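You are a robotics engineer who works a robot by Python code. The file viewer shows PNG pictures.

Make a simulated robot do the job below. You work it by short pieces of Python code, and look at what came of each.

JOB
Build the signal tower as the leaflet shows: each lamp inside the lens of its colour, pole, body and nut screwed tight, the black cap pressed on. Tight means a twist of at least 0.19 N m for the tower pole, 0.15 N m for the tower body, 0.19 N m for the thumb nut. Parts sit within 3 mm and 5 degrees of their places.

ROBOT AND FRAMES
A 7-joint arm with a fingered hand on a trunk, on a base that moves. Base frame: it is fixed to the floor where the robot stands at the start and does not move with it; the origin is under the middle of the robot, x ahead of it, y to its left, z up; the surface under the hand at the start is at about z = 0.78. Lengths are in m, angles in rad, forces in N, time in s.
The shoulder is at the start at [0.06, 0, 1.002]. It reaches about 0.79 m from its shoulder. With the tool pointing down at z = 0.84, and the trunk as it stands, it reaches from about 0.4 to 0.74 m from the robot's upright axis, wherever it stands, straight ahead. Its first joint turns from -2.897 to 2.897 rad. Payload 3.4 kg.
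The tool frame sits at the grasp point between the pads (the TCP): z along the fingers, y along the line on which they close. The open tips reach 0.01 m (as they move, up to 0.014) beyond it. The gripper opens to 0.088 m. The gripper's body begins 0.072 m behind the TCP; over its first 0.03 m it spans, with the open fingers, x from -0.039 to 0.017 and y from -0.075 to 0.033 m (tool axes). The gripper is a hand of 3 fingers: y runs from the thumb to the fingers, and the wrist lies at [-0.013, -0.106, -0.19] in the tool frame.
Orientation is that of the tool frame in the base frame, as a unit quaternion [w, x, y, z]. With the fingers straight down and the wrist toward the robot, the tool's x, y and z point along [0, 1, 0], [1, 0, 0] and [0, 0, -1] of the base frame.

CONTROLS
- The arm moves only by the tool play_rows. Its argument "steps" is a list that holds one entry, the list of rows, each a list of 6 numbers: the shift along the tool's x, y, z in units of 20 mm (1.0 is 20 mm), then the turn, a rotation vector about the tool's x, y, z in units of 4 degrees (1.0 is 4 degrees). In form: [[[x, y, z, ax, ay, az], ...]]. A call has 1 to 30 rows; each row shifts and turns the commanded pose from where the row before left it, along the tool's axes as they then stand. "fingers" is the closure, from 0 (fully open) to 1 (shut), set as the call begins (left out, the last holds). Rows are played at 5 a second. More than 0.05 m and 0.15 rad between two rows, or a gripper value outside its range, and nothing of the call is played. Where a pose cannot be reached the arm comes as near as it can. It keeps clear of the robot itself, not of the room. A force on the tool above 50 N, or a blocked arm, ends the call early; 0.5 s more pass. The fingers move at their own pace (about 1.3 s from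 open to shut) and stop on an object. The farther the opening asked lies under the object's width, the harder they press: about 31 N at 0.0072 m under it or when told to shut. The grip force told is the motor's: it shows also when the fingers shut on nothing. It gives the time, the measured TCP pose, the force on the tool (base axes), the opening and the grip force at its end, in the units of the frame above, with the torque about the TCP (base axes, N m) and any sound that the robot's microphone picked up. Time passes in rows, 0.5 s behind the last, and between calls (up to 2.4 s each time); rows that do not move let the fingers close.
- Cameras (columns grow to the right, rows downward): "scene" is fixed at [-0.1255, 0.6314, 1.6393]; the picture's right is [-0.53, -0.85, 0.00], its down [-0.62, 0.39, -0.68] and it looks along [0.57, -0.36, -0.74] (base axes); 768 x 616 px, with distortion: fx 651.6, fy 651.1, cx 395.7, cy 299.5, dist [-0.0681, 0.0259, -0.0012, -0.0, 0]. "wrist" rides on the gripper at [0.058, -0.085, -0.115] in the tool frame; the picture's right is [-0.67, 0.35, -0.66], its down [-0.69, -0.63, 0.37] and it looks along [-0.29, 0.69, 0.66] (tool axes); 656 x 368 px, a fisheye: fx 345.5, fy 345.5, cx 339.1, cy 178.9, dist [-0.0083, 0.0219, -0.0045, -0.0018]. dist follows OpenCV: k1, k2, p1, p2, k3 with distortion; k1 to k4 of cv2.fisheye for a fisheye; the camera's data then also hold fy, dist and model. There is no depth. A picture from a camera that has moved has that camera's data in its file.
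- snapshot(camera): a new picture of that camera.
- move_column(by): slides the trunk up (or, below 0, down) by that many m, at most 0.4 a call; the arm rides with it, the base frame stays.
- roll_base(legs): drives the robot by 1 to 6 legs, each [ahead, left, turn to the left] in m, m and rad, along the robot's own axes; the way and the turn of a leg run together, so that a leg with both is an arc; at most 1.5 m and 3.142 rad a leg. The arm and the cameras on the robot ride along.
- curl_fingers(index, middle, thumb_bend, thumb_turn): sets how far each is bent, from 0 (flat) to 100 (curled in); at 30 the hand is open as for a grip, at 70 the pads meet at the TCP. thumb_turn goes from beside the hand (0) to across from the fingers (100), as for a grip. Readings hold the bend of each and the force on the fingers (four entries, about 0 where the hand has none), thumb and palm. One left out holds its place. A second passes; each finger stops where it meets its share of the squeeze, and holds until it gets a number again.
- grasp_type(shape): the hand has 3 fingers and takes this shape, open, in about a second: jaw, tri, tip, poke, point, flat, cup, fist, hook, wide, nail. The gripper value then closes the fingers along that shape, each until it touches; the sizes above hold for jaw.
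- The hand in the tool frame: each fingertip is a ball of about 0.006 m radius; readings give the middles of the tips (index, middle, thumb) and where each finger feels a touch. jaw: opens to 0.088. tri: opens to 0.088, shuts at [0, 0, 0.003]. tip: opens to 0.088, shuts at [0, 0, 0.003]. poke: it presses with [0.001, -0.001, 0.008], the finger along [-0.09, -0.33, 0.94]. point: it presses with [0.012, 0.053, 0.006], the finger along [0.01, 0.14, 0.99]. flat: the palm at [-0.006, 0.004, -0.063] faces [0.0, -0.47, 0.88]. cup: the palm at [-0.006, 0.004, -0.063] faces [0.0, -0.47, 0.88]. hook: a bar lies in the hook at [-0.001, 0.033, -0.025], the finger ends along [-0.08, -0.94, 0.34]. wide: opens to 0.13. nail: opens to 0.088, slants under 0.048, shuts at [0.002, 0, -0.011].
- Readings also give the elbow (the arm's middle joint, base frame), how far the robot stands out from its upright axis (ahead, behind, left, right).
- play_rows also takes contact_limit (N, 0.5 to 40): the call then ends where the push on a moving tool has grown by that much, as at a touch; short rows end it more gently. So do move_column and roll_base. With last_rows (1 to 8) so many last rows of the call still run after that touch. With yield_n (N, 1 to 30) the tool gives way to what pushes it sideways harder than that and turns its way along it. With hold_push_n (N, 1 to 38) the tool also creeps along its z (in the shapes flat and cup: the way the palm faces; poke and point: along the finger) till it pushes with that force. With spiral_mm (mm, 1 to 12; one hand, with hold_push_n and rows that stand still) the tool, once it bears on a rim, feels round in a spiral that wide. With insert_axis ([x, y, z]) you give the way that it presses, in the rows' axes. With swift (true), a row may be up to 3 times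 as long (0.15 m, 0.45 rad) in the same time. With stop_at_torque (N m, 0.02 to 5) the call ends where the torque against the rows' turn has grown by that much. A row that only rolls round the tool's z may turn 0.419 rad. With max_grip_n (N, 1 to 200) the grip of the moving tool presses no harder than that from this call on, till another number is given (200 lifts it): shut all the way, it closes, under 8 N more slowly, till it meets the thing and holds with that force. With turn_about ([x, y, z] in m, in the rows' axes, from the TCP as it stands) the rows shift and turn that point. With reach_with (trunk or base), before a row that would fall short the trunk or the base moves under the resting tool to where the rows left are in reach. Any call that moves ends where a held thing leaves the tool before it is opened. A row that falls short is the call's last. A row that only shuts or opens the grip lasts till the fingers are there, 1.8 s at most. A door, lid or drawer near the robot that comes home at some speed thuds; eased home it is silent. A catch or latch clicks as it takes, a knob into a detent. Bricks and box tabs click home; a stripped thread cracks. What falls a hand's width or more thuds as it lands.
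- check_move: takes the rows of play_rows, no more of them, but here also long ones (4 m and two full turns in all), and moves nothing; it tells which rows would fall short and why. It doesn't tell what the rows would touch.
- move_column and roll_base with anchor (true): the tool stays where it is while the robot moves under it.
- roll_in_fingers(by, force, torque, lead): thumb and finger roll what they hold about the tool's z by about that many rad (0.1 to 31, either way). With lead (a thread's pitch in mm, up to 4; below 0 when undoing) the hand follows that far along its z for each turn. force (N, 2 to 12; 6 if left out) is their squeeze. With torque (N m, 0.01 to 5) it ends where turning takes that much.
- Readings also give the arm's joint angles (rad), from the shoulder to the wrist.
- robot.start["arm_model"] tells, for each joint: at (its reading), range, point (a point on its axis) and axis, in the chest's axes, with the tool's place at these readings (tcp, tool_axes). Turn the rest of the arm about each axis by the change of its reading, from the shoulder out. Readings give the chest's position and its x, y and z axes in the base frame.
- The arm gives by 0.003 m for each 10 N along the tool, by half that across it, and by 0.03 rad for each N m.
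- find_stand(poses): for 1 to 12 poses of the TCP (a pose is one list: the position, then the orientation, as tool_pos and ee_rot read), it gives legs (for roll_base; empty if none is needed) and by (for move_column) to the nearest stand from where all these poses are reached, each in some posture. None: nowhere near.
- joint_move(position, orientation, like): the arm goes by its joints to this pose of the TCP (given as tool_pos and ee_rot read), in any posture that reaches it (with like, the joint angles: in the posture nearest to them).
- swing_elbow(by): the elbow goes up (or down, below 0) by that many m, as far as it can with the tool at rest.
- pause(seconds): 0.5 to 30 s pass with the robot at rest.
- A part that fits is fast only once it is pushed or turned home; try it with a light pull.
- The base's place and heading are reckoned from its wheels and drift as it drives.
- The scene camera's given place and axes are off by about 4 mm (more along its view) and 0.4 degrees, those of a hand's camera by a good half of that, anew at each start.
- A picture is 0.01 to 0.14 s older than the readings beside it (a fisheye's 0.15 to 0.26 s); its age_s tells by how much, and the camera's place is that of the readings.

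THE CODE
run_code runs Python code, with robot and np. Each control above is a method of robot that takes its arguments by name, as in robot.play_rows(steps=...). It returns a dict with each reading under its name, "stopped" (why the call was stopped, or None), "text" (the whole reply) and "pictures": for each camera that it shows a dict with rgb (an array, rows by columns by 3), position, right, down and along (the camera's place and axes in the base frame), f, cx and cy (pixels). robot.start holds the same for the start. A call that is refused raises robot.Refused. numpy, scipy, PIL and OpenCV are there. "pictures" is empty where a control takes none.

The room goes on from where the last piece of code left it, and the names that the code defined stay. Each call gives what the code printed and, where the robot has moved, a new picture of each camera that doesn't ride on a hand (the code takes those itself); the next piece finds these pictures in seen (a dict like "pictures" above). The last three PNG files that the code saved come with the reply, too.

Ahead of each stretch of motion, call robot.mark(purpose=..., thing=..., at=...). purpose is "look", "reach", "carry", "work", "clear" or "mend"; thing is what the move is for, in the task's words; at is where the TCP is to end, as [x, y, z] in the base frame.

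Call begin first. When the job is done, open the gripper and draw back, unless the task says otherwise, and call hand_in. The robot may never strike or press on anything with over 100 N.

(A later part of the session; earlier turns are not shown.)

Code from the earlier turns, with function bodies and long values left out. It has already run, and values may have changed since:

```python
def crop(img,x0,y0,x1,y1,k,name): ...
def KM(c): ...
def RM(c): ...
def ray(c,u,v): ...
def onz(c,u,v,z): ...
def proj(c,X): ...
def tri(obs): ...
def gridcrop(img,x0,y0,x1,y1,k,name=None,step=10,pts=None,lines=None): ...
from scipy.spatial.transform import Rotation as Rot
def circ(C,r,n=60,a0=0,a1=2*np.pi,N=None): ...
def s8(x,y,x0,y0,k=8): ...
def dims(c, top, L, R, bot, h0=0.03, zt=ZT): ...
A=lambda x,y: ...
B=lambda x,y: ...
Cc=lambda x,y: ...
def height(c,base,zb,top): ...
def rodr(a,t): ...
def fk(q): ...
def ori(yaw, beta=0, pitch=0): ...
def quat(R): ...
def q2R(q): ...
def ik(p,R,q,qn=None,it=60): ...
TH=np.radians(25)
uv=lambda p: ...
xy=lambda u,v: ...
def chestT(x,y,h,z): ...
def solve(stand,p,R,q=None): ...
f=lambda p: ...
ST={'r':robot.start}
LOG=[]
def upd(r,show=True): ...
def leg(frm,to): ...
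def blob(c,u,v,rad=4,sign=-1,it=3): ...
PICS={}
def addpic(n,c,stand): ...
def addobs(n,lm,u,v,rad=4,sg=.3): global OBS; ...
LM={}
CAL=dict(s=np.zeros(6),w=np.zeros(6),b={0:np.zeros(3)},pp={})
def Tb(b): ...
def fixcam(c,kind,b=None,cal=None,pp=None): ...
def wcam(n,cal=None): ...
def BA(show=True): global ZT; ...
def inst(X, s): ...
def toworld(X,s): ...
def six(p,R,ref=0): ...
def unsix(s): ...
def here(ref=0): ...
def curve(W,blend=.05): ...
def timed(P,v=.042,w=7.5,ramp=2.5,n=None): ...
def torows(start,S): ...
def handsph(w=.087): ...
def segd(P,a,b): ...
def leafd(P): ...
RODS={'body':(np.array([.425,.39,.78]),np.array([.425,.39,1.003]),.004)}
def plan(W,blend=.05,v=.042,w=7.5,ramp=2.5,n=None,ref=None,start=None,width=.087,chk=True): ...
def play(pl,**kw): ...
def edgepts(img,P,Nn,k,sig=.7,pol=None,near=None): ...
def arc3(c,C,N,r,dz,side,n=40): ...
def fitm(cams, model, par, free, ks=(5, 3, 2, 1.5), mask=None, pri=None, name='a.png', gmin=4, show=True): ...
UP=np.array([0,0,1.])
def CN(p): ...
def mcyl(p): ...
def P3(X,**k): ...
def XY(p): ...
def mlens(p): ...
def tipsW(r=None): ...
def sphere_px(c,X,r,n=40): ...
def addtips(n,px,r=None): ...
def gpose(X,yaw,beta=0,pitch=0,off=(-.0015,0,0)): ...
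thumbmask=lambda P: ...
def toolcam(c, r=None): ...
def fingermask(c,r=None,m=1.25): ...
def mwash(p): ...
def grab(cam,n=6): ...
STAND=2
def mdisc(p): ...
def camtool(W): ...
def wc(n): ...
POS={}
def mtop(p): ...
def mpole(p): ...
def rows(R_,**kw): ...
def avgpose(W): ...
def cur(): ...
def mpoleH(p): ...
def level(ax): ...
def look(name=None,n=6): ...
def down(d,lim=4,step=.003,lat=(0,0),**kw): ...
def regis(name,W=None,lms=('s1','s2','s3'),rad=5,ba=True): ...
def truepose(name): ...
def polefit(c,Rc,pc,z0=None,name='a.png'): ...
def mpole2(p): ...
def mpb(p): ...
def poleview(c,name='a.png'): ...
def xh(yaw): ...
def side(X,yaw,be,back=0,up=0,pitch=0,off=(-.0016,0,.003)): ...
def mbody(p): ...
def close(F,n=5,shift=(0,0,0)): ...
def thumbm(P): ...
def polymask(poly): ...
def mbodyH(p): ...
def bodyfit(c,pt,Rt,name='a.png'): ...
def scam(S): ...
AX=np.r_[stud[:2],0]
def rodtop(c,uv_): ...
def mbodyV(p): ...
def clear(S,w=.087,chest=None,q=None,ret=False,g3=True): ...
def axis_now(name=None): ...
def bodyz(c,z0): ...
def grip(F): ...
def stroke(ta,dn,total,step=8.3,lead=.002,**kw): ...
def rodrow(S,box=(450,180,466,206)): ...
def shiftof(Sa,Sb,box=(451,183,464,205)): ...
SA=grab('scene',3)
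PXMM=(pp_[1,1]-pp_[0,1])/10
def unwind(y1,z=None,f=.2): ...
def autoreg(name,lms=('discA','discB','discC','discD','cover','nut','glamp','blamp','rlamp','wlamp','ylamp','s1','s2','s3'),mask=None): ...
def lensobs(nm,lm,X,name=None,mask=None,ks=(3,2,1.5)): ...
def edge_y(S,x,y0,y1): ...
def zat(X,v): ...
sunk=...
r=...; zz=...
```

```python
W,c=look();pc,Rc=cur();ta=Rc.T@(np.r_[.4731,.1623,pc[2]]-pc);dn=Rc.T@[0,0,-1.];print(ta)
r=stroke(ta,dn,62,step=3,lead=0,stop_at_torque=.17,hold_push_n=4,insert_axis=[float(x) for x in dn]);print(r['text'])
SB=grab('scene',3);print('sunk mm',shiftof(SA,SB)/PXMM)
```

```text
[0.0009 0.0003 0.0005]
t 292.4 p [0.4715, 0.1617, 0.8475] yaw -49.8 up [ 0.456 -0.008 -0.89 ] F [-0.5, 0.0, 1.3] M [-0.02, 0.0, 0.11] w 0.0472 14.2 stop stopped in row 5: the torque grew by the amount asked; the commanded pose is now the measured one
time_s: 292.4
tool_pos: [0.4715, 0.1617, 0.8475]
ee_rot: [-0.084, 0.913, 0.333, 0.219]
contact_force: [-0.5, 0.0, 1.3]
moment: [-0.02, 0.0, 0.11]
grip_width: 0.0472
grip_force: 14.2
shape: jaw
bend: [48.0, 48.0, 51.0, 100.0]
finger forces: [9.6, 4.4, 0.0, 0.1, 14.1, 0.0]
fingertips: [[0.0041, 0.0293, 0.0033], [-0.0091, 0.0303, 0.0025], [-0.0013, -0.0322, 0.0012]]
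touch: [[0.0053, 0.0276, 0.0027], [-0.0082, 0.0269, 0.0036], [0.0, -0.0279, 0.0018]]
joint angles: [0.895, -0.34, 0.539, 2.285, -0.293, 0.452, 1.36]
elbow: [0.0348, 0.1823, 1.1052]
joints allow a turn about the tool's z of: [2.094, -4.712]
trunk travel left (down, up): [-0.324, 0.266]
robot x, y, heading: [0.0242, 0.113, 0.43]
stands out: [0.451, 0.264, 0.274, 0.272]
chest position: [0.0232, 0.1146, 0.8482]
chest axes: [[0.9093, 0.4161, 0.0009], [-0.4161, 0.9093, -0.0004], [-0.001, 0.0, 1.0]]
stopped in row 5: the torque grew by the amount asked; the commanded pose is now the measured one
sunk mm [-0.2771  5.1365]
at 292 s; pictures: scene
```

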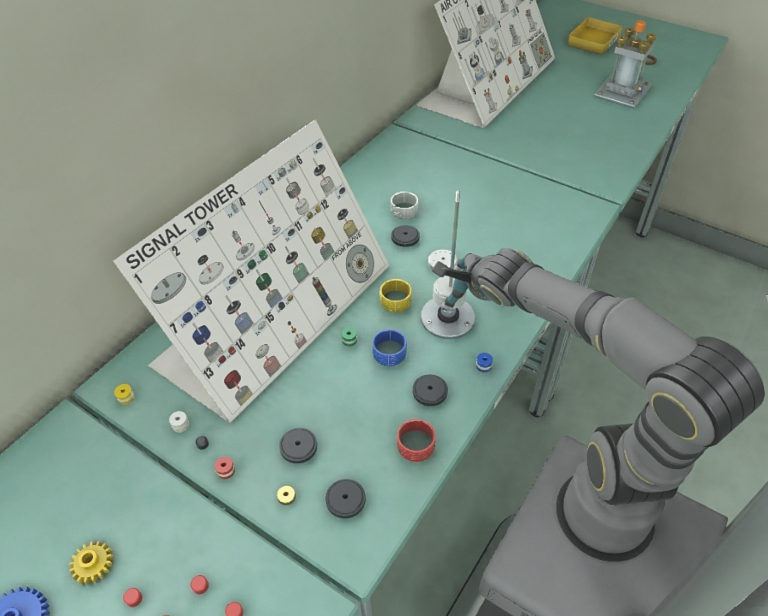

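```python
for k in range(5):
    r=rows([np.r_[0,0,0,dn*1.0/4]]*3+[[0]*6]*2,turn_about=[float(x) for x in ta],stop_at_torque=.2)
    if r['moment'][2]>=.22:break
print(r['text'])
```

```text
t 293.9 p [0.4716, 0.1617, 0.8475] yaw -51.9 up [ 0.456 -0.003 -0.89 ] F [2.5, -0.3, 0.3] M [-0.01, 0.03, 0.25] w 0.0474 14.5 stop None
time_s: 293.9
tool_pos: [0.4716, 0.1617, 0.8475]
ee_rot: [-0.078, 0.919, 0.317, 0.221]
contact_force: [2.5, -0.3, 0.3]
mean force: [1.61, -0.41, 1.28]
moment: [-0.01, 0.03, 0.25]
grip_width: 0.0474
grip_force: 14.5
shape: jaw
bend: [48.0, 48.0, 50.0, 100.0]
finger forces: [10.6, 4.9, 0.1, 0.0, 12.9, 0.1]
fingertips: [[0.0059, 0.0296, 0.0034], [-0.0091, 0.0303, 0.0025], [-0.0013, -0.0322, 0.0012]]
touch: [[0.0049, 0.0271, 0.0023], [-0.0088, 0.0268, 0.0036], [-0.0005, -0.0278, 0.0021]]
joint angles: [0.932, -0.346, 0.588, 2.281, -0.321, 0.468, 1.429]
elbow: [0.0334, 0.1857, 1.1036]
joints allow a turn about the tool's z of: [2.094, -4.712]
trunk travel left (down, up): [-0.324, 0.266]
robot x, y, heading: [0.0242, 0.113, 0.43]
stands out: [0.451, 0.264, 0.274, 0.272]
chest position: [0.0234, 0.1147, 0.8483]
chest axes: [[0.9093, 0.4161, 0.0005], [-0.4161, 0.9093, -0.0005], [-0.0007, 0.0002, 1.0]]
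at 294 s; pictures: scene
```

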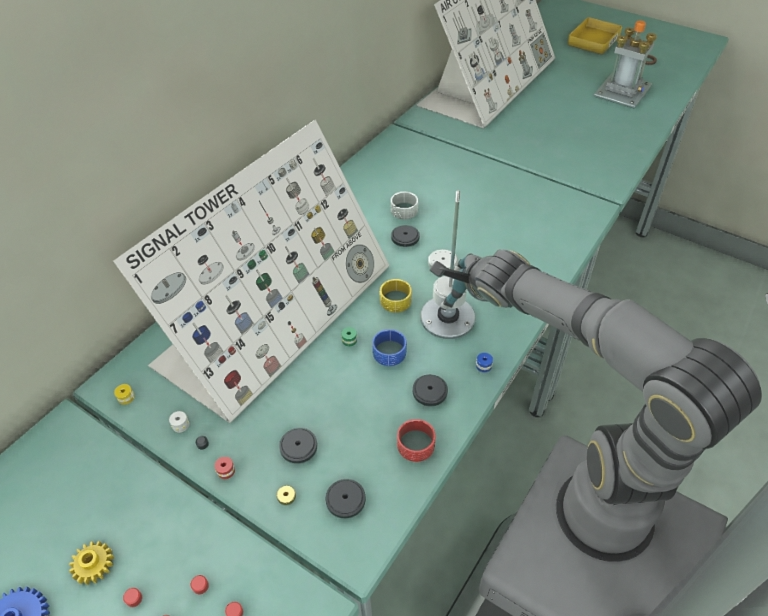

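```python
cs=wcam('S0')
lf1,res=tri([(cs,230,421.5),(wcam('W18'),184.3,139.5),(wcam('W23'),91.7,29.5)]);print(lf1,res,uv(lf1),uv(LM['lf2']),uv(LM['TR']))
TL=LM['TR']+lf1-LM['lf2'];print(proj(cs,TL),uv(TL))
LE=(lf1-LM['lf2']);LW=np.linalg.norm(LE)
def leafd(P):
    o=LM['lf2'];e1=LE/LW;e2=LM['TR']-o;h=np.linalg.norm(e2);e2=e2/h;d=P-o
    a=np.clip(d@e1,0,LW);b=np.clip(d@e2,0,h);return np.linalg.norm(d-a[:,None]*e1-b[:,None]*e2,axis=1)
print('leg',uv(onz(cs,536,412,0.0)),uv(onz(cs,366,610,.72)))
for n in('glamp','blamp','rlamp','wlamp','ylamp','discA','discB','discC','discD','nut','cover','blens'):POS[n]=LM[n].copy()
RODS['tower']=(np.r_[LM['stud'][:2],.87],np.r_[LM['stud'][:2],1.058],.003);del RODS['stack']
Rc_=Rot.from_euler('z',TH).as_matrix()
ch=np.r_[xy(-.285,.72),.85];X=np.r_[inst(POS['wlamp'],2)[:2],.792]
for yaw,be in((25,0),(10,0),(-5,0),(25,-10),(10,-10),(0,-10),(25,-15)):
    s=side(X,yaw,be,off=(0,0,.003));q,e=solve((ch,Rc_),*unsix(s));print(yaw,be,end=' ');clear([s,s+[0,0,.05,0,0,0]],.04,ch,q)
```

```text
[0.474  0.5641 0.7838] [0.0004, 0.0004, 0.0008] [0.3238 0.8389] [0.3094 0.4199] [0.4583 0.4144]
[[113.5006 259.6086]] [0.4727 0.8334]
leg [0.0513 0.0347] [0.005  0.9377]
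25 0 clear {'leaf': (0.008, 0, 3)} ikerr 0.0000 j6 0.81 q [-0.3   0.85  0.01  0.7  -0.23  0.97  0.37]
10 0 clear {'leaf': (0.006, 1, 4)} ikerr 0.0000 j6 0.96 q [-0.35  0.95  0.02  0.54 -0.41  1.13  0.69]
-5 0 clear {'leaf': (0.002, 1, 4)} ikerr 0.0097 j6 1.21 q [-0.39  1.02  0.01  0.43 -0.52  1.29  0.95]
25 -10 clear {'leaf': (0.023, 0, 3)} ikerr 0.0000 j6 0.94 q [-0.36  0.97  0.02  0.5  -0.41  1.12  0.38]
10 -10 clear {'leaf': (0.018, 1, 4)} ikerr 0.0133 j6 1.23 q [-0.4   1.05  0.01  0.37 -0.52  1.29  0.64]
0 -10 clear {'leaf': (0.014, 1, 4)} ikerr 0.0270 j6 1.33 q [-0.42  1.07 -0.    0.35 -0.57  1.39  0.8 ]
25 -15 clear {'leaf': (0.029, 1, 4)} ikerr 0.0001 j6 1.01 q [-0.39  1.11  0.02  0.26 -0.48  1.25  0.33]
at 294 s; pictures: none, as the robot has not moved
```

```python
import io,contextlib
def qclear(S,w,ch,Rc_):
    q,e=solve((ch,Rc_),*unsix(S[0]));old=ST['r'];ST['r']=dict(old,**{'chest axes':Rc_.T.tolist()})
    b=io.StringIO()
    with contextlib.redirect_stdout(b):clear(S,w,ch,q)
    ST['r']=old;return b.getvalue().strip()
for v_ in(.80,.86):
    ch=np.r_[xy(-.285,v_),.86]
    for yaw,be in((25,-15),(40,-10),(40,-20),(55,-15),(55,-25)):
        s=side(np.r_[inst(POS['wlamp'],2)[:2],.792],yaw,be,off=(0,0,.003));print('w',v_,yaw,be,qclear([s,s+[-.02,0,.04,0,0,0]],.04,ch,Rc_))
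    for yaw,be in((-25,40),(-35,40),(-35,48),(-45,48)):
        s=side(np.r_[inst(POS['ylamp'],2)[:2],.792],yaw,be,off=(0,0,.003));print('y',v_,yaw,be,qclear([s,s+[-.03,0,.02,0,0,0]],.04,ch,Rc_))
```

```text
w 0.8 25 -15 clear {'leaf': (0.031, 0, 3)} ikerr 0.0000 j6 0.81 q [-0.27  0.7   0.01  1.04 -0.49  0.87  0.4 ]
w 0.8 40 -10 clear {'leaf': (0.02, 0, 3)} ikerr 0.0000 j6 0.66 q [-0.19  0.64 -0.    1.13 -0.14  0.72 -0.07]
w 0.8 40 -20 clear {'leaf': (0.035, 0, 3)} ikerr 0.0000 j6 0.65 q [-0.25  0.63  0.01  1.15 -0.42  0.72  0.1 ]
w 0.8 55 -15 clear {'leaf': (0.023, 0, 2)} ikerr 0.0000 j6 0.60 q [-0.16  0.61 -0.01  1.17  0.04  0.67 -0.48]
w 0.8 55 -25 clear {'leaf': (0.03, 0, 8)} ikerr 0.0000 j6 0.50 q [-0.22  0.57  0.    1.27 -0.27  0.57 -0.28]
y 0.8 -25 40 clear {'leaf': (0.001, 0, 2), 'wall': (0.06, 0, 6)} ikerr 0.0000 j6 0.52 q [-0.23  0.9  -0.05  0.92 -0.55  0.52  1.7 ]
y 0.8 -35 40 clear {'leaf': (0.018, 0, 2), 'wall': (0.064, 0, 6)} ikerr 0.0000 j6 0.69 q [-0.28  0.95 -0.04  0.83 -0.72  0.69  1.97]
y 0.8 -35 48 clear {'leaf': (0.012, 0, 2), 'wall': (0.065, 0, 6)} ikerr 0.0000 j6 0.50 q [-0.28  0.87 -0.05  1.04 -0.96  0.5   2.3 ]
y 0.8 -45 48 clear {'leaf': (0.031, 0, 2), 'wall': (0.07, 0, 6)} ikerr 0.0000 j6 0.72 q [-0.32  0.95 -0.03  0.9  -1.    0.72  2.42]
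w 0.86 25 -15 clear {'leaf': (0.031, 0, 3)} ikerr 0.0000 j6 0.72 q [-0.15  0.63  0.01  1.14 -0.44  0.79  0.28]
w 0.86 40 -10 clear {'leaf': (0.02, 0, 3)} ikerr 0.0000 j6 0.63 q [-0.07  0.6  -0.01  1.18 -0.02  0.69 -0.25]
w 0.86 40 -20 clear {'leaf': (0.035, 0, 3)} ikerr 0.0000 j6 0.58 q [-0.13  0.58  0.    1.24 -0.33  0.65 -0.06]
w 0.86 55 -15 clear {'leaf': (0.023, 0, 2)} ikerr 0.0000 j6 0.61 q [-0.04  0.59 -0.01  1.21  0.17  0.67 -0.67]
w 0.86 55 -25 clear {'leaf': (0.03, 0, 8)} ikerr 0.0000 j6 0.45 q [-0.1   0.53 -0.01  1.33 -0.11  0.52 -0.5 ]
y 0.86 -25 40 clear {'leaf': (0.001, 0, 2), 'wall': (0.06, 0, 6)} ikerr 0.0000 j6 0.43 q [-0.12  0.85 -0.06  1.01 -0.43  0.43  1.53]
y 0.86 -35 40 clear {'leaf': (0.018, 0, 2), 'wall': (0.064, 0, 6)} ikerr 0.0000 j6 0.57 q [-0.17  0.88 -0.04  0.96 -0.69  0.57  1.9 ]
y 0.86 -35 48 clear {'leaf': (0.012, 0, 2), 'wall': (0.065, 0, 6)} ikerr 0.0000 j6 0.38 q [-0.19  0.82 -0.09  1.13 -0.91  0.38  2.22]
y 0.86 -45 48 clear {'leaf': (0.031, 0, 2), 'wall': (0.07, 0, 6)} ikerr 0.0000 j6 0.60 q [-0.21  0.87 -0.04  1.04 -1.03  0.6   2.42]
at 294 s; pictures: none, as the robot has not moved
```

```python
def U(u,v,z,*o): return np.r_[inst(np.r_[xy(u,v),z],STAND),o]
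def basemove(u,v):
    global STAND
    b0=np.array(ST['r']['robot x, y, heading']);t=inst(np.r_[xy(u,v),0],STAND);bt=np.r_[t[:2],TH-CAL['b'][STAND][2]]
    r=upd(robot.roll_base(legs=[leg(b0,bt)]));new=max(CAL['b'])+1;CAL['b'][new]=CAL['b'][STAND].copy();STAND=new;print('base',r['robot x, y, heading'],bt)
wl=inst(POS['wlamp'],2);robot.mark(purpose='reach',thing='white lamp',at=[float(wl[0]),float(wl[1]),.795])
h=here(-52)
Wp=[side(AX+[0,0,.875],-50,26,.06),U(.07,.56,.91,-25,15),U(.17,.70,.90,15,-5),U(.25,.74,.875,30,-16)]
pl=plan(Wp,blend=.05,width=.075)
r=play((pl[0],[[0]*6]+pl[1]),fingers=.15)
r=upd(robot.grasp_type(shape='tip'))
basemove(-.285,.80)
W,c=look('W30');ST['tol']=7;print(autoreg('W30'));ST['tol']=3
gridcrop(W['rgb'],0,0,656,368,2,'b.png',step=40,pts=proj(wcam('W30'),list(POS.values())+[lf1]))
```

```text
clear {'leaf': (0.059, 15, 6), 'tower': (0.024, 0, 4)} ikerr 0.0000 j6 0.50 q [-0.39  0.17  0.03  1.64 -0.57  0.84  0.51]
16 rows; every row is in reach
fingertips at the last pose, as now bent (base frame): [[0.476, 0.466, 0.871], [0.483, 0.454, 0.875], [0.425, 0.43, 0.874]]
t 300.7 p [0.4518, 0.4459, 0.8747] yaw 29.3 up [-0.274 -0.005 -0.962] F [0.4, -0.2, 0.7] M [0.0, 0.02, -0.02] w 0.0757 0.1 stop None
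  err [ 0.004  -0.0011 -0.0003 -0.6787  0.1126  0.2933]
t 301.6 p [0.4518, 0.4458, 0.8747] yaw 29.3 up [-0.274 -0.005 -0.962] F [-0.8, -0.1, 0.2] M [-0.01, -0.03, 0.05] w 0.0861 0.0 stop None
t 303.4 p [0.361, 0.6146, 0.8756] yaw 29.7 up [-0.271 -0.005 -0.963] F [-0.3, 0.3, -0.6] M [0.03, 0.0, -0.02] w 0.086 0.0 stop None
base [-0.0647, 0.2775, 0.436] [-0.0625  0.2754  0.4361]
[]
at 303 s; pictures: scene, b.png
```

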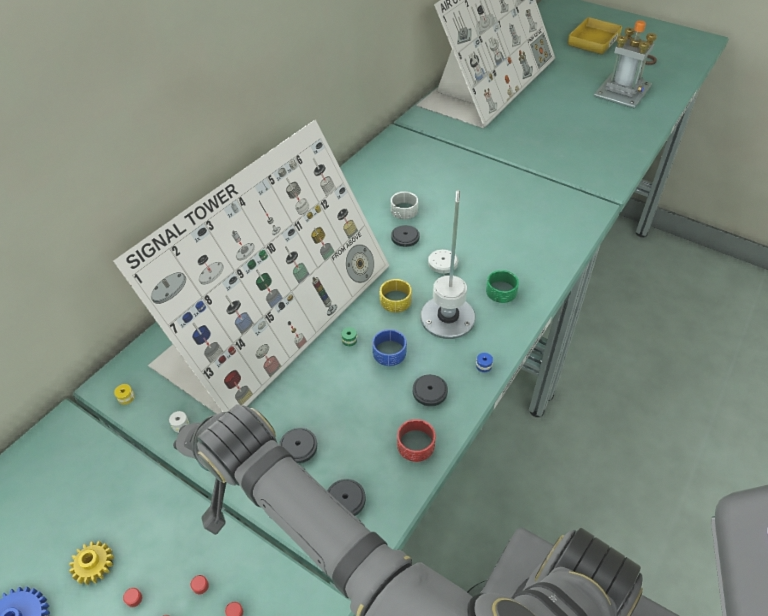

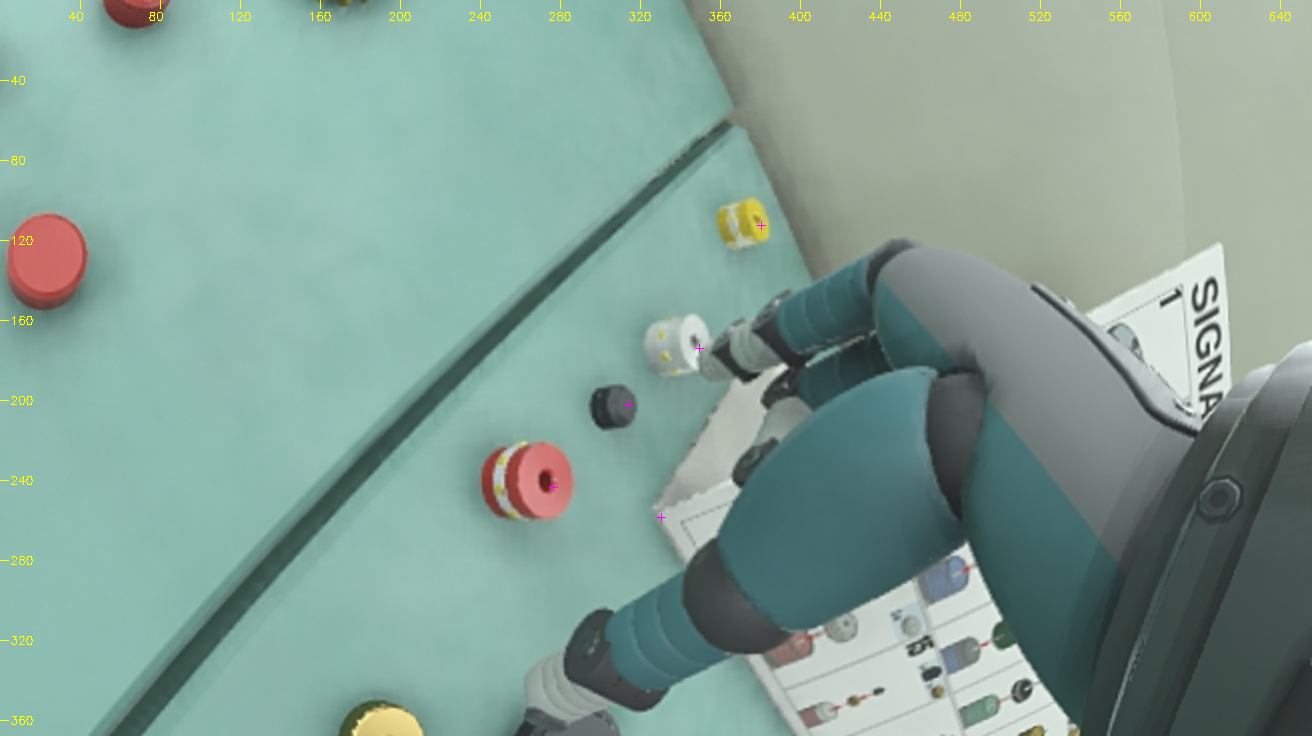

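```python
LM['lf1']=lf1.copy();addobs('S0','lf1',230,421.5,0,.7);addobs('W18','lf1',184.3,139.5,0,.7);addobs('W23','lf1',91.7,29.5,0,.7);addobs('W30','lf1',326,254.5,0,1.)
def mlamp(p):
    C,N=CN(p);N=N/np.linalg.norm(N);return [(C,N,p['r'],0,'far'),(C,N,p['r'],0,(-60,60)),(C,N,p['r'],-p['h'],(-70,70)),(C,N,p['rh'],0,'all')]
c=wc('W30')
pr=fitm(c,mlamp,P3(onz(c,273,240.5,.7995),r=.013,h=.0185,rh=.004),['x','y','r','h','rh'],name='a.png',ks=(3,2,1.5),gmin=1.5);addobs('W30','rlamp',*proj(c,XY(pr))[0],0,.3)
p=fitm(c,mlamp,P3(onz(c,379,110.5,.7995),r=pr['r'],h=pr['h'],rh=.004),['x','y'],name=None,ks=(2,1.5),gmin=1.5);addobs('W30','ylamp',*proj(c,XY(p))[0],0,.4)
p=fitm(c,mlamp,P3(onz(c,347.3,171,.7995),r=pr['r'],h=pr['h'],rh=.004),['x','y'],name='b.png',ks=(2,1.5),gmin=1.5,mask=lambda P:(P[:,0]>348)&(P[:,1]>172));addobs('W30','wlamp',*proj(c,XY(p))[0],0,.4)
BA();wl=inst(LM['wlamp'],STAND);print(wl)
G=np.r_[wl[:2],.7925];TIPO=(0,0,.003)
g=side(G,30,-16,off=TIPO);pre=g+[-.004,.004,.028,0,0,0]
pl=plan([pre+[-.035,0,.02,0,0,0],pre],blend=.05,width=.045)
```

```text
{'x': ((0.3982), 0.0), 'y': ((0.6085), 0.0), 'r': ((0.0128), 0.0), 'h': ((0.0193), 0.0001), 'rh': ((0.0036), 0.0001)} med res px 0.09 n 160
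{'x': ((0.6034), 0.0001), 'y': ((0.6964), 0.0001)} med res px 0.14 n 160
{'x': ((0.5082), 0.0001), 'y': ((0.6387), 0.0001)} med res px 0.17 n 134
cost 109.7 n 171 ZT 0.7814 +- 0.0005
s [-0.0036 -0.0031  0.0061  0.0054 -0.0035  0.0016] 
w [-0.003  -0.0021 -0.0003 -0.0017  0.001   0.0006] [0.0003 0.0003 0.0004 0.001  0.0011 0.0011] 
b {0: array([0., 0., 0.]), 1: array([ 0.0003, -0.0019, -0.0018]), 2: array([ 0.0011, -0.0036,  0.0003]), 3: array([ 0.0028, -0.0066, -0.0012])}
 big ('W5', 'lf2') [ 0.3104 -2.292 ]
 big ('Wb31', 's3') [-1.3194 -0.068 ]
[0.5077 0.6387 0.7996]
clear {'leaf': (0.039, 6, 4)} ikerr 0.0205 j6 1.05 q [ 2.42 -1.47  1.09  0.96  1.76  1.31 -0.39]
7 rows; every row is in reach
fingertips at the last pose, as now bent (base frame): [[0.545, 0.667, 0.822], [0.499, 0.645, 0.863], [0.46, 0.618, 0.823]]
at 303 s; pictures: scene, a.png, b.png
```

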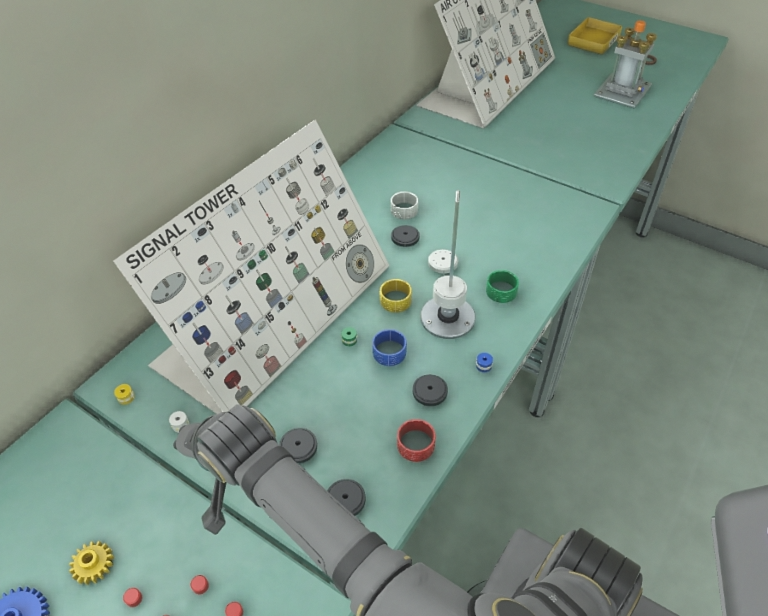

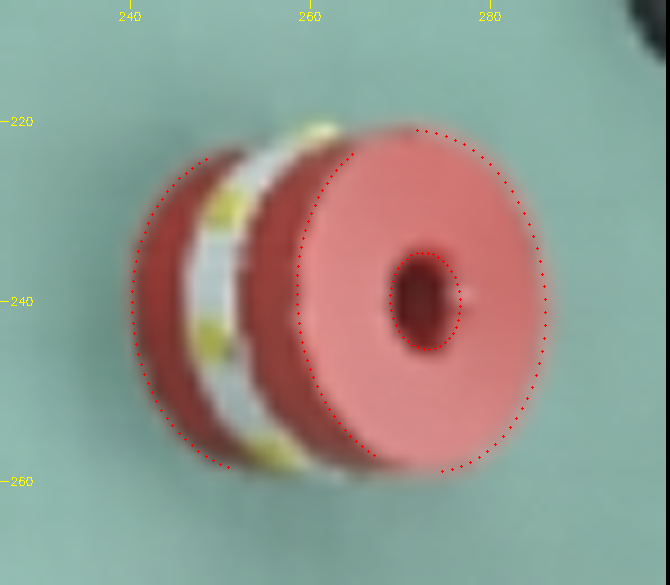

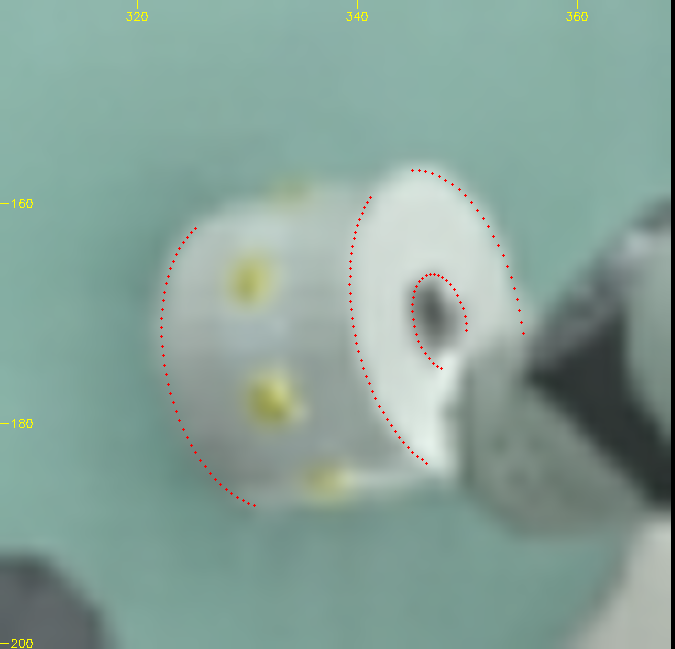

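```python
print(ST['r']['text']);print(uv(ST['r']['elbow']))
for l in LOG[-5:]:print(l['joint angles'],l['elbow'])
S=list(pl[0])+[g];print(robot.check_move(steps=[torows(cur(),S)])['text'])
```

```text
time_s: 303.4
tool_pos: [0.361, 0.6146, 0.8756]
ee_rot: [0.117, 0.497, 0.857, -0.071]
contact_force: [-0.3, 0.3, -0.6]
moment: [0.03, 0.0, -0.02]
grip_width: 0.086
grip_force: 0.0
shape: tip
bend: [31.0, 93.0, 30.0, 97.0]
finger forces: [0.1, 0.1, 0.0, 0.0, 0.0, 0.0]
fingertips: [[-0.0004, 0.0475, 0.0018], [-0.0081, -0.0029, -0.038], [-0.0002, -0.0498, 0.0004]]
joint angles: [1.665, -0.812, 1.501, 1.614, 0.733, 0.906, -0.323]
elbow: [-0.0411, 0.4927, 1.0312]
trunk travel left (down, up): [-0.324, 0.266]
robot x, y, heading: [-0.0647, 0.2775, 0.436]
stands out: [0.584, 0.264, 0.276, 0.277]
chest position: [-0.0667, 0.2788, 0.851]
chest axes: [[0.9064, 0.4223, 0.0003], [-0.4223, 0.9064, -0.0011], [-0.0008, 0.0009, 1.0]]
[-0.1732  0.9918]
[0.895, -0.34, 0.539, 2.285, -0.293, 0.452, 1.36] [0.0348, 0.1823, 1.1052]
[0.932, -0.346, 0.588, 2.281, -0.321, 0.468, 1.429] [0.0334, 0.1857, 1.1036]
[1.665, -0.812, 1.501, 1.614, 0.735, 0.906, -0.325] [0.0488, 0.3254, 1.0316]
[1.665, -0.812, 1.501, 1.614, 0.735, 0.906, -0.325] [0.0488, 0.3254, 1.0316]
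[1.665, -0.812, 1.501, 1.614, 0.733, 0.906, -0.323] [-0.0411, 0.4927, 1.0312]
every row is in reach
fingertips at the last pose, as now bent (base frame): [[0.549, 0.663, 0.794], [0.503, 0.641, 0.835], [0.464, 0.614, 0.795]]
at 303 s; pictures: scene
```

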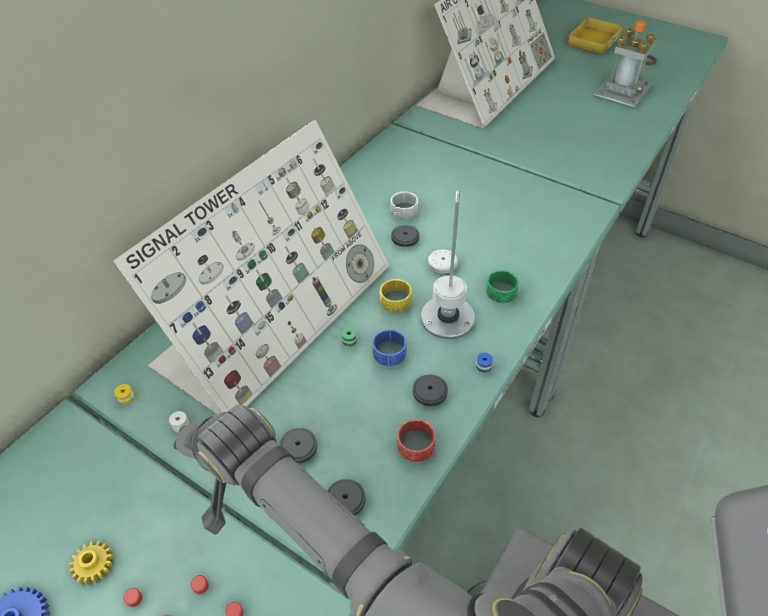

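```python
r=play(pl,fingers=.52);print(r['joint angles'],r['elbow'],r['fingertips'])
W,c=look('W31');pc,Rc=cur()
LAMP=dict(r=.0128,h=.019,rh=.0036)
p=fitm(c,mlamp,P3(wl,**LAMP),['x','y','z'],name='a.png',ks=(5,3,2,1.5),gmin=1.5,mask=fingermask(c,m=1.1),pri=dict(z=.0007));print(XY(p)-wl)
gridcrop(W['rgb'],0,0,656,368,2,'b.png',step=40,pts=proj(wcam('W31'),list(POS.values())+[lf1]))
```

```text
t 305.5 p [0.5027, 0.6421, 0.8243] yaw 30.0 up [-0.281 -0.003 -0.96 ] F [0.7, 0.1, 0.6] M [0.04, -0.03, -0.02] w 0.0403 0.0 stop None
  err [-0.0006 -0.0013  0.0009 -0.0427 -0.2911  0.1506]
[2.386, -1.058, 1.876, 0.958, 0.885, 0.949, -0.297] [0.1067, 0.5065, 0.9667] [[0.0002, 0.0264, 0.0041], [-0.0076, -0.0026, -0.0396], [-0.0005, -0.0271, 0.002]]
{'x': ((0.5071), 0.0002), 'y': ((0.6382), 0.0001), 'z': ((0.8019), 0.0002)} med res px 0.20 n 155
[-0.0006 -0.0005  0.0023]
at 306 s; pictures: scene, a.png, b.png
```

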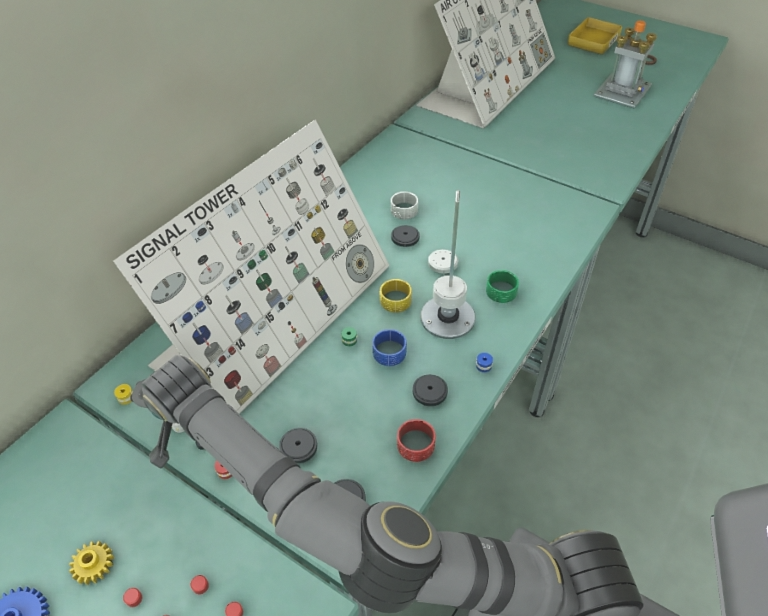

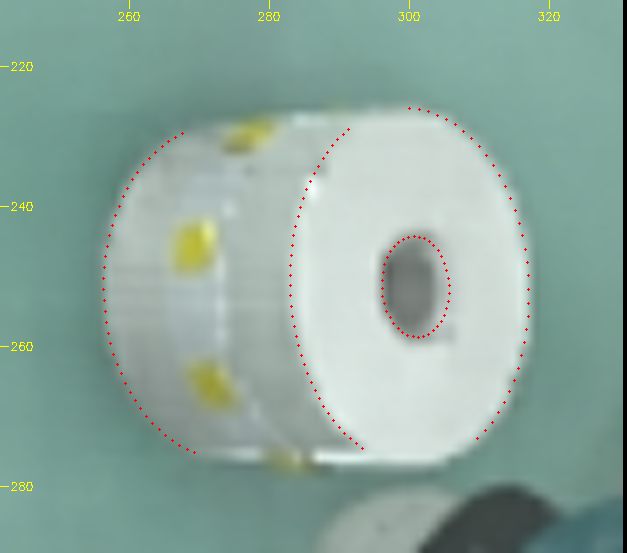

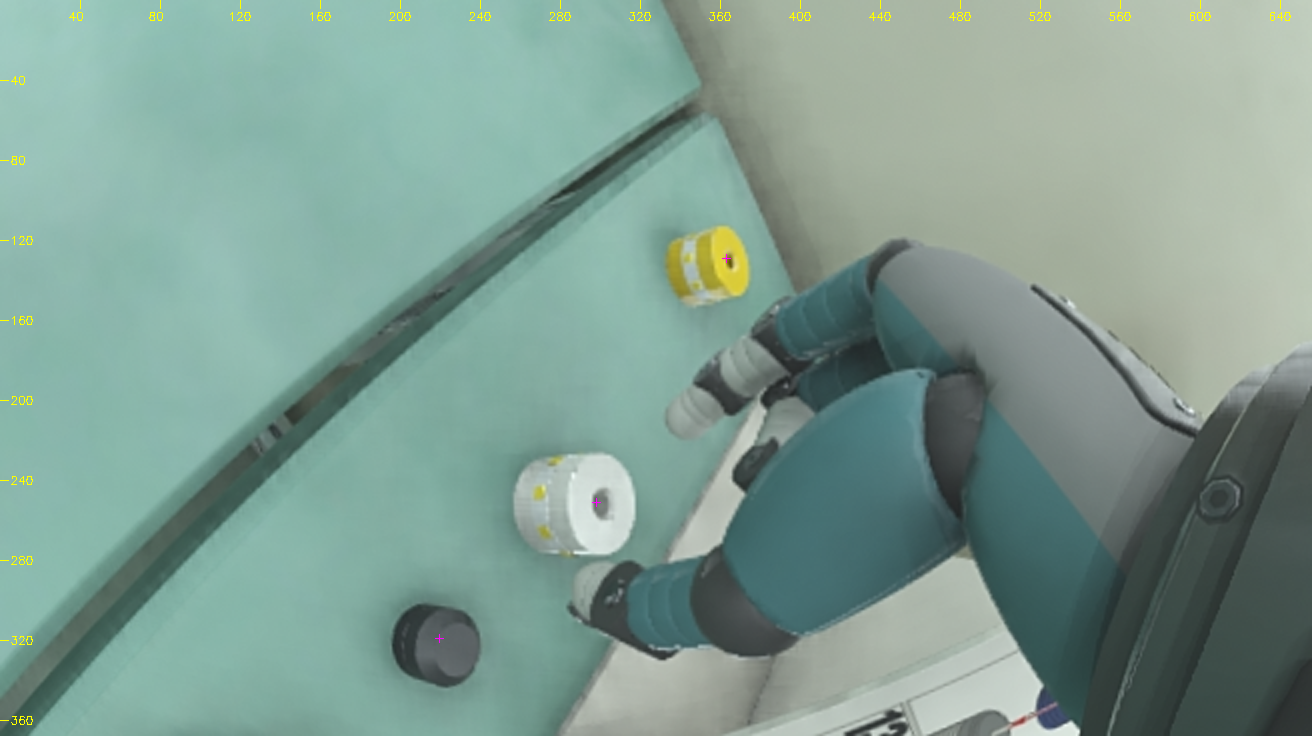

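```python
G=np.r_[p['x']+.0003,p['y']-.0003,.7925];g=side(G,30,-16,off=(0,-.0005,.003))
r=play(plan([g],v=.014,width=.04))
W,c=look();pc,Rc=cur()
p=fitm(c,mlamp,P3(XY(p),**LAMP),['x','y','z'],name='a.png',ks=(5,3,2,1.5),gmin=1.5,mask=fingermask(c,m=1.0),pri=dict(z=.0007))
ctr=Rc.T@(XY(p)-[0,0,.009]-pc);print('centre in tool',ctr)
```

```text
clear {'leaf': (0.031, 4, 3)} ikerr 0.0174 j6 1.16 q [ 2.37 -1.47  1.23  1.03  1.67  1.21 -0.44]
5 rows; every row is in reach
fingertips at the last pose, as now bent (base frame): [[0.531, 0.652, 0.792], [0.504, 0.642, 0.836], [0.485, 0.626, 0.794]]
t 307.0 p [0.5077, 0.6405, 0.7951] yaw 30.0 up [-0.267  0.001 -0.964] F [1.1, -1.0, 0.4] M [0.0, 0.02, 0.0] w 0.0403 0.0 stop None
  err [ 0.0003  0.0017 -0.0003  0.0434  0.498  -0.0492]
{'x': ((0.5067), 0.0002), 'y': ((0.6378), 0.0001), 'z': ((0.7999), 0.0002)} med res px 0.25 n 140
centre in tool [-0.0004 -0.002   0.004 ]
at 307 s; pictures: scene, a.png
```

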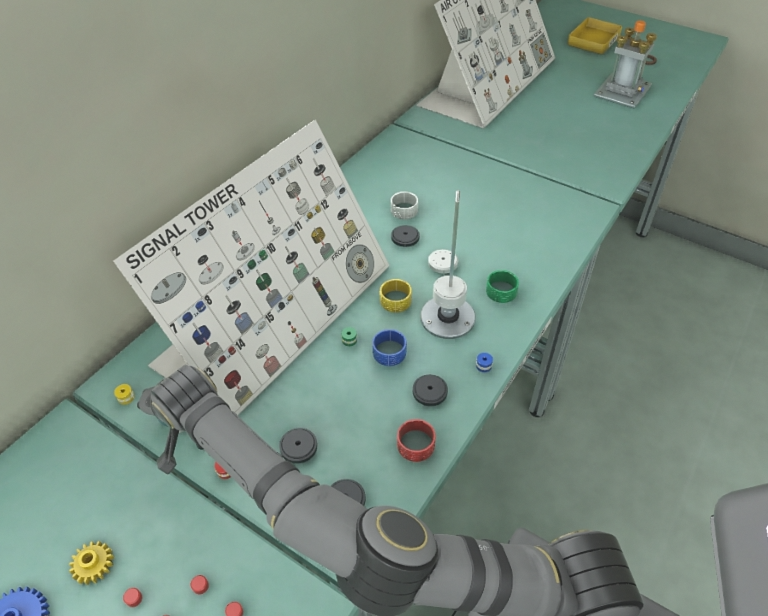

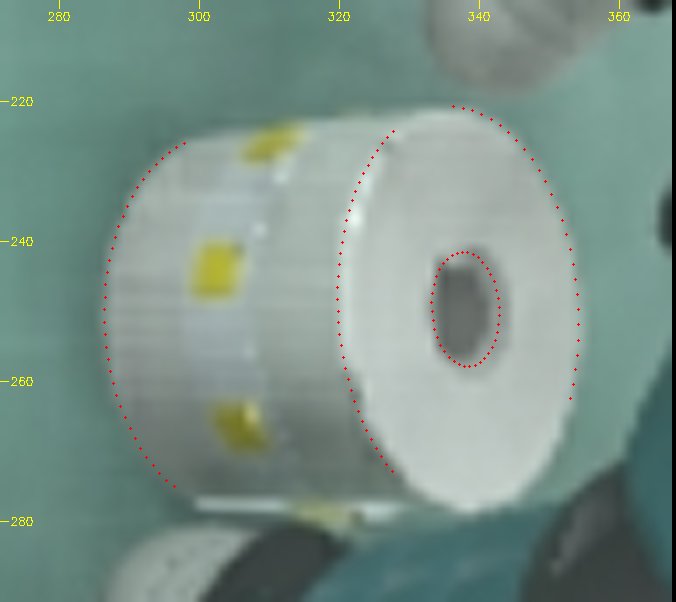

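```python
r=grip(8);print(r.get('touch'))
W,c=look();pc,Rc=cur()
p0=fitm(c,mlamp,dict(p,nx=0,ny=0),['x','y','z'],name=None,ks=(5,3,2,1.5),gmin=1.5,mask=fingermask(c,m=1.0),pri=dict(z=.0007));print('centre in tool',Rc.T@(XY(p0)-[0,0,.009]-pc))
HELD=dict(top=Rc.T@(XY(p0)-pc),ax=Rc.T@UP)
robot.mark(purpose='carry',thing='white lamp',at=[.473,.162,.872])
h=here(30)
pl=plan([h+[-.004,.002,.045,0,0,0],U(.25,.90,.92,20,-12),U(.155,.78,1.07,5,0),U(.155,.735,1.10,0,0)],blend=[.03,.08,.04],width=.03)
```

```text
t 308.6 p [0.5075, 0.6405, 0.7952] yaw 30.0 up [-0.267  0.001 -0.964] F [0.2, 0.1, 0.4] M [-0.01, 0.0, 0.02] w 0.022 7.5 stop None
   [[0.0017, 0.0137, 0.0035], [-0.0071, -0.004, -0.044], [-0.0006, -0.019, 0.0019]] [7.1, 0.0, 0.0, 0.0, 7.5, 0.1]
[[-0.0002, 0.0119, 0.0028], None, [0.0003, -0.0142, 0.0022]]
{'x': ((0.5038), 0.0003), 'y': ((0.6363), 0.0001), 'z': ((0.8024), 0.0002)} med res px 0.28 n 106
centre in tool [-0.001  -0.0051  0.0017]
clear {'leaf': (0.033, 0, 3)} ikerr 0.0112 j6 1.13 q [ 2.57 -0.97  0.64  1.12  1.56  2.   -0.37]
14 rows; every row is in reach
fingertips at the last pose, as now bent (base frame): [[0.376, 0.407, 1.098], [0.359, 0.4, 1.145], [0.343, 0.407, 1.099]]
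at 309 s; pictures: scene
```

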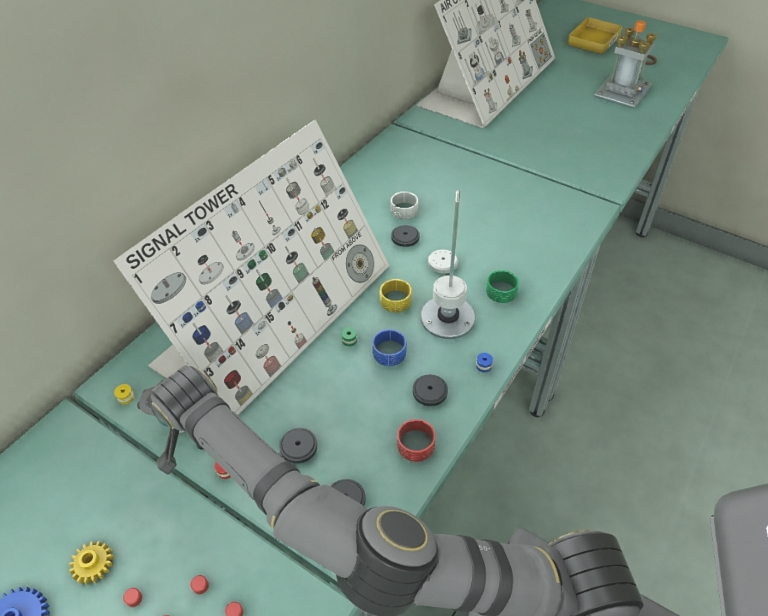

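```python
pl=plan([h+[-.004,.002,.045,0,0,0],U(.25,.90,.92,30,-16),U(.155,.78,1.07,28,-16),U(.155,.728,1.105,28,-16)],blend=[.03,.08,.04],width=.03)
r=play(pl);print(r['joint angles'],r['elbow'],r.get('touch'))
if r['grip_force']>5 and not r['stopped']:
    basemove(-.285,.55)
W,c=look('W32');ST['tol']=8;print(autoreg('W32'));ST['tol']=3
gridcrop(W['rgb'],0,0,656,368,2,'b.png',step=40,pts=proj(wcam('W32'),list(POS.values())+[np.r_[LM['stud'][:2],1.0575]]))
```

```text
clear {'leaf': (0.033, 0, 3)} ikerr 0.0105 j6 1.13 q [ 2.56 -0.96  0.65  1.14  1.64  1.98 -0.9 ]
14 rows; every row is in reach
fingertips at the last pose, as now bent (base frame): [[0.377, 0.407, 1.103], [0.359, 0.404, 1.151], [0.348, 0.391, 1.104]]
t 312.8 p [0.3631, 0.4024, 1.1058] yaw 28.3 up [-0.278  0.002 -0.961] F [0.0, 0.4, -0.3] M [0.0, -0.02, 0.0] w 0.0219 8.1 stop None
  err [-0.0016  0.0036  0.0008  0.2891 -0.1271 -0.1281]
[1.752, -0.3, 1.171, 1.122, 0.407, 1.421, -0.559] [0.0017, 0.3739, 1.1059] [[-0.0002, 0.0106, 0.0025], None, [-0.0002, -0.0144, 0.0014]]
t 314.8 p [0.4726, 0.1742, 1.1066] yaw 28.3 up [-0.278  0.002 -0.961] F [0.9, 0.8, 0.4] M [-0.02, 0.02, -0.03] w 0.0202 8.2 stop None
base [0.046, 0.0505, 0.439] [0.0416 0.0511 0.4375]
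['discA', 'cover', 'glamp', 'blamp', 's1', 's3']
at 315 s; pictures: scene, b.png
```

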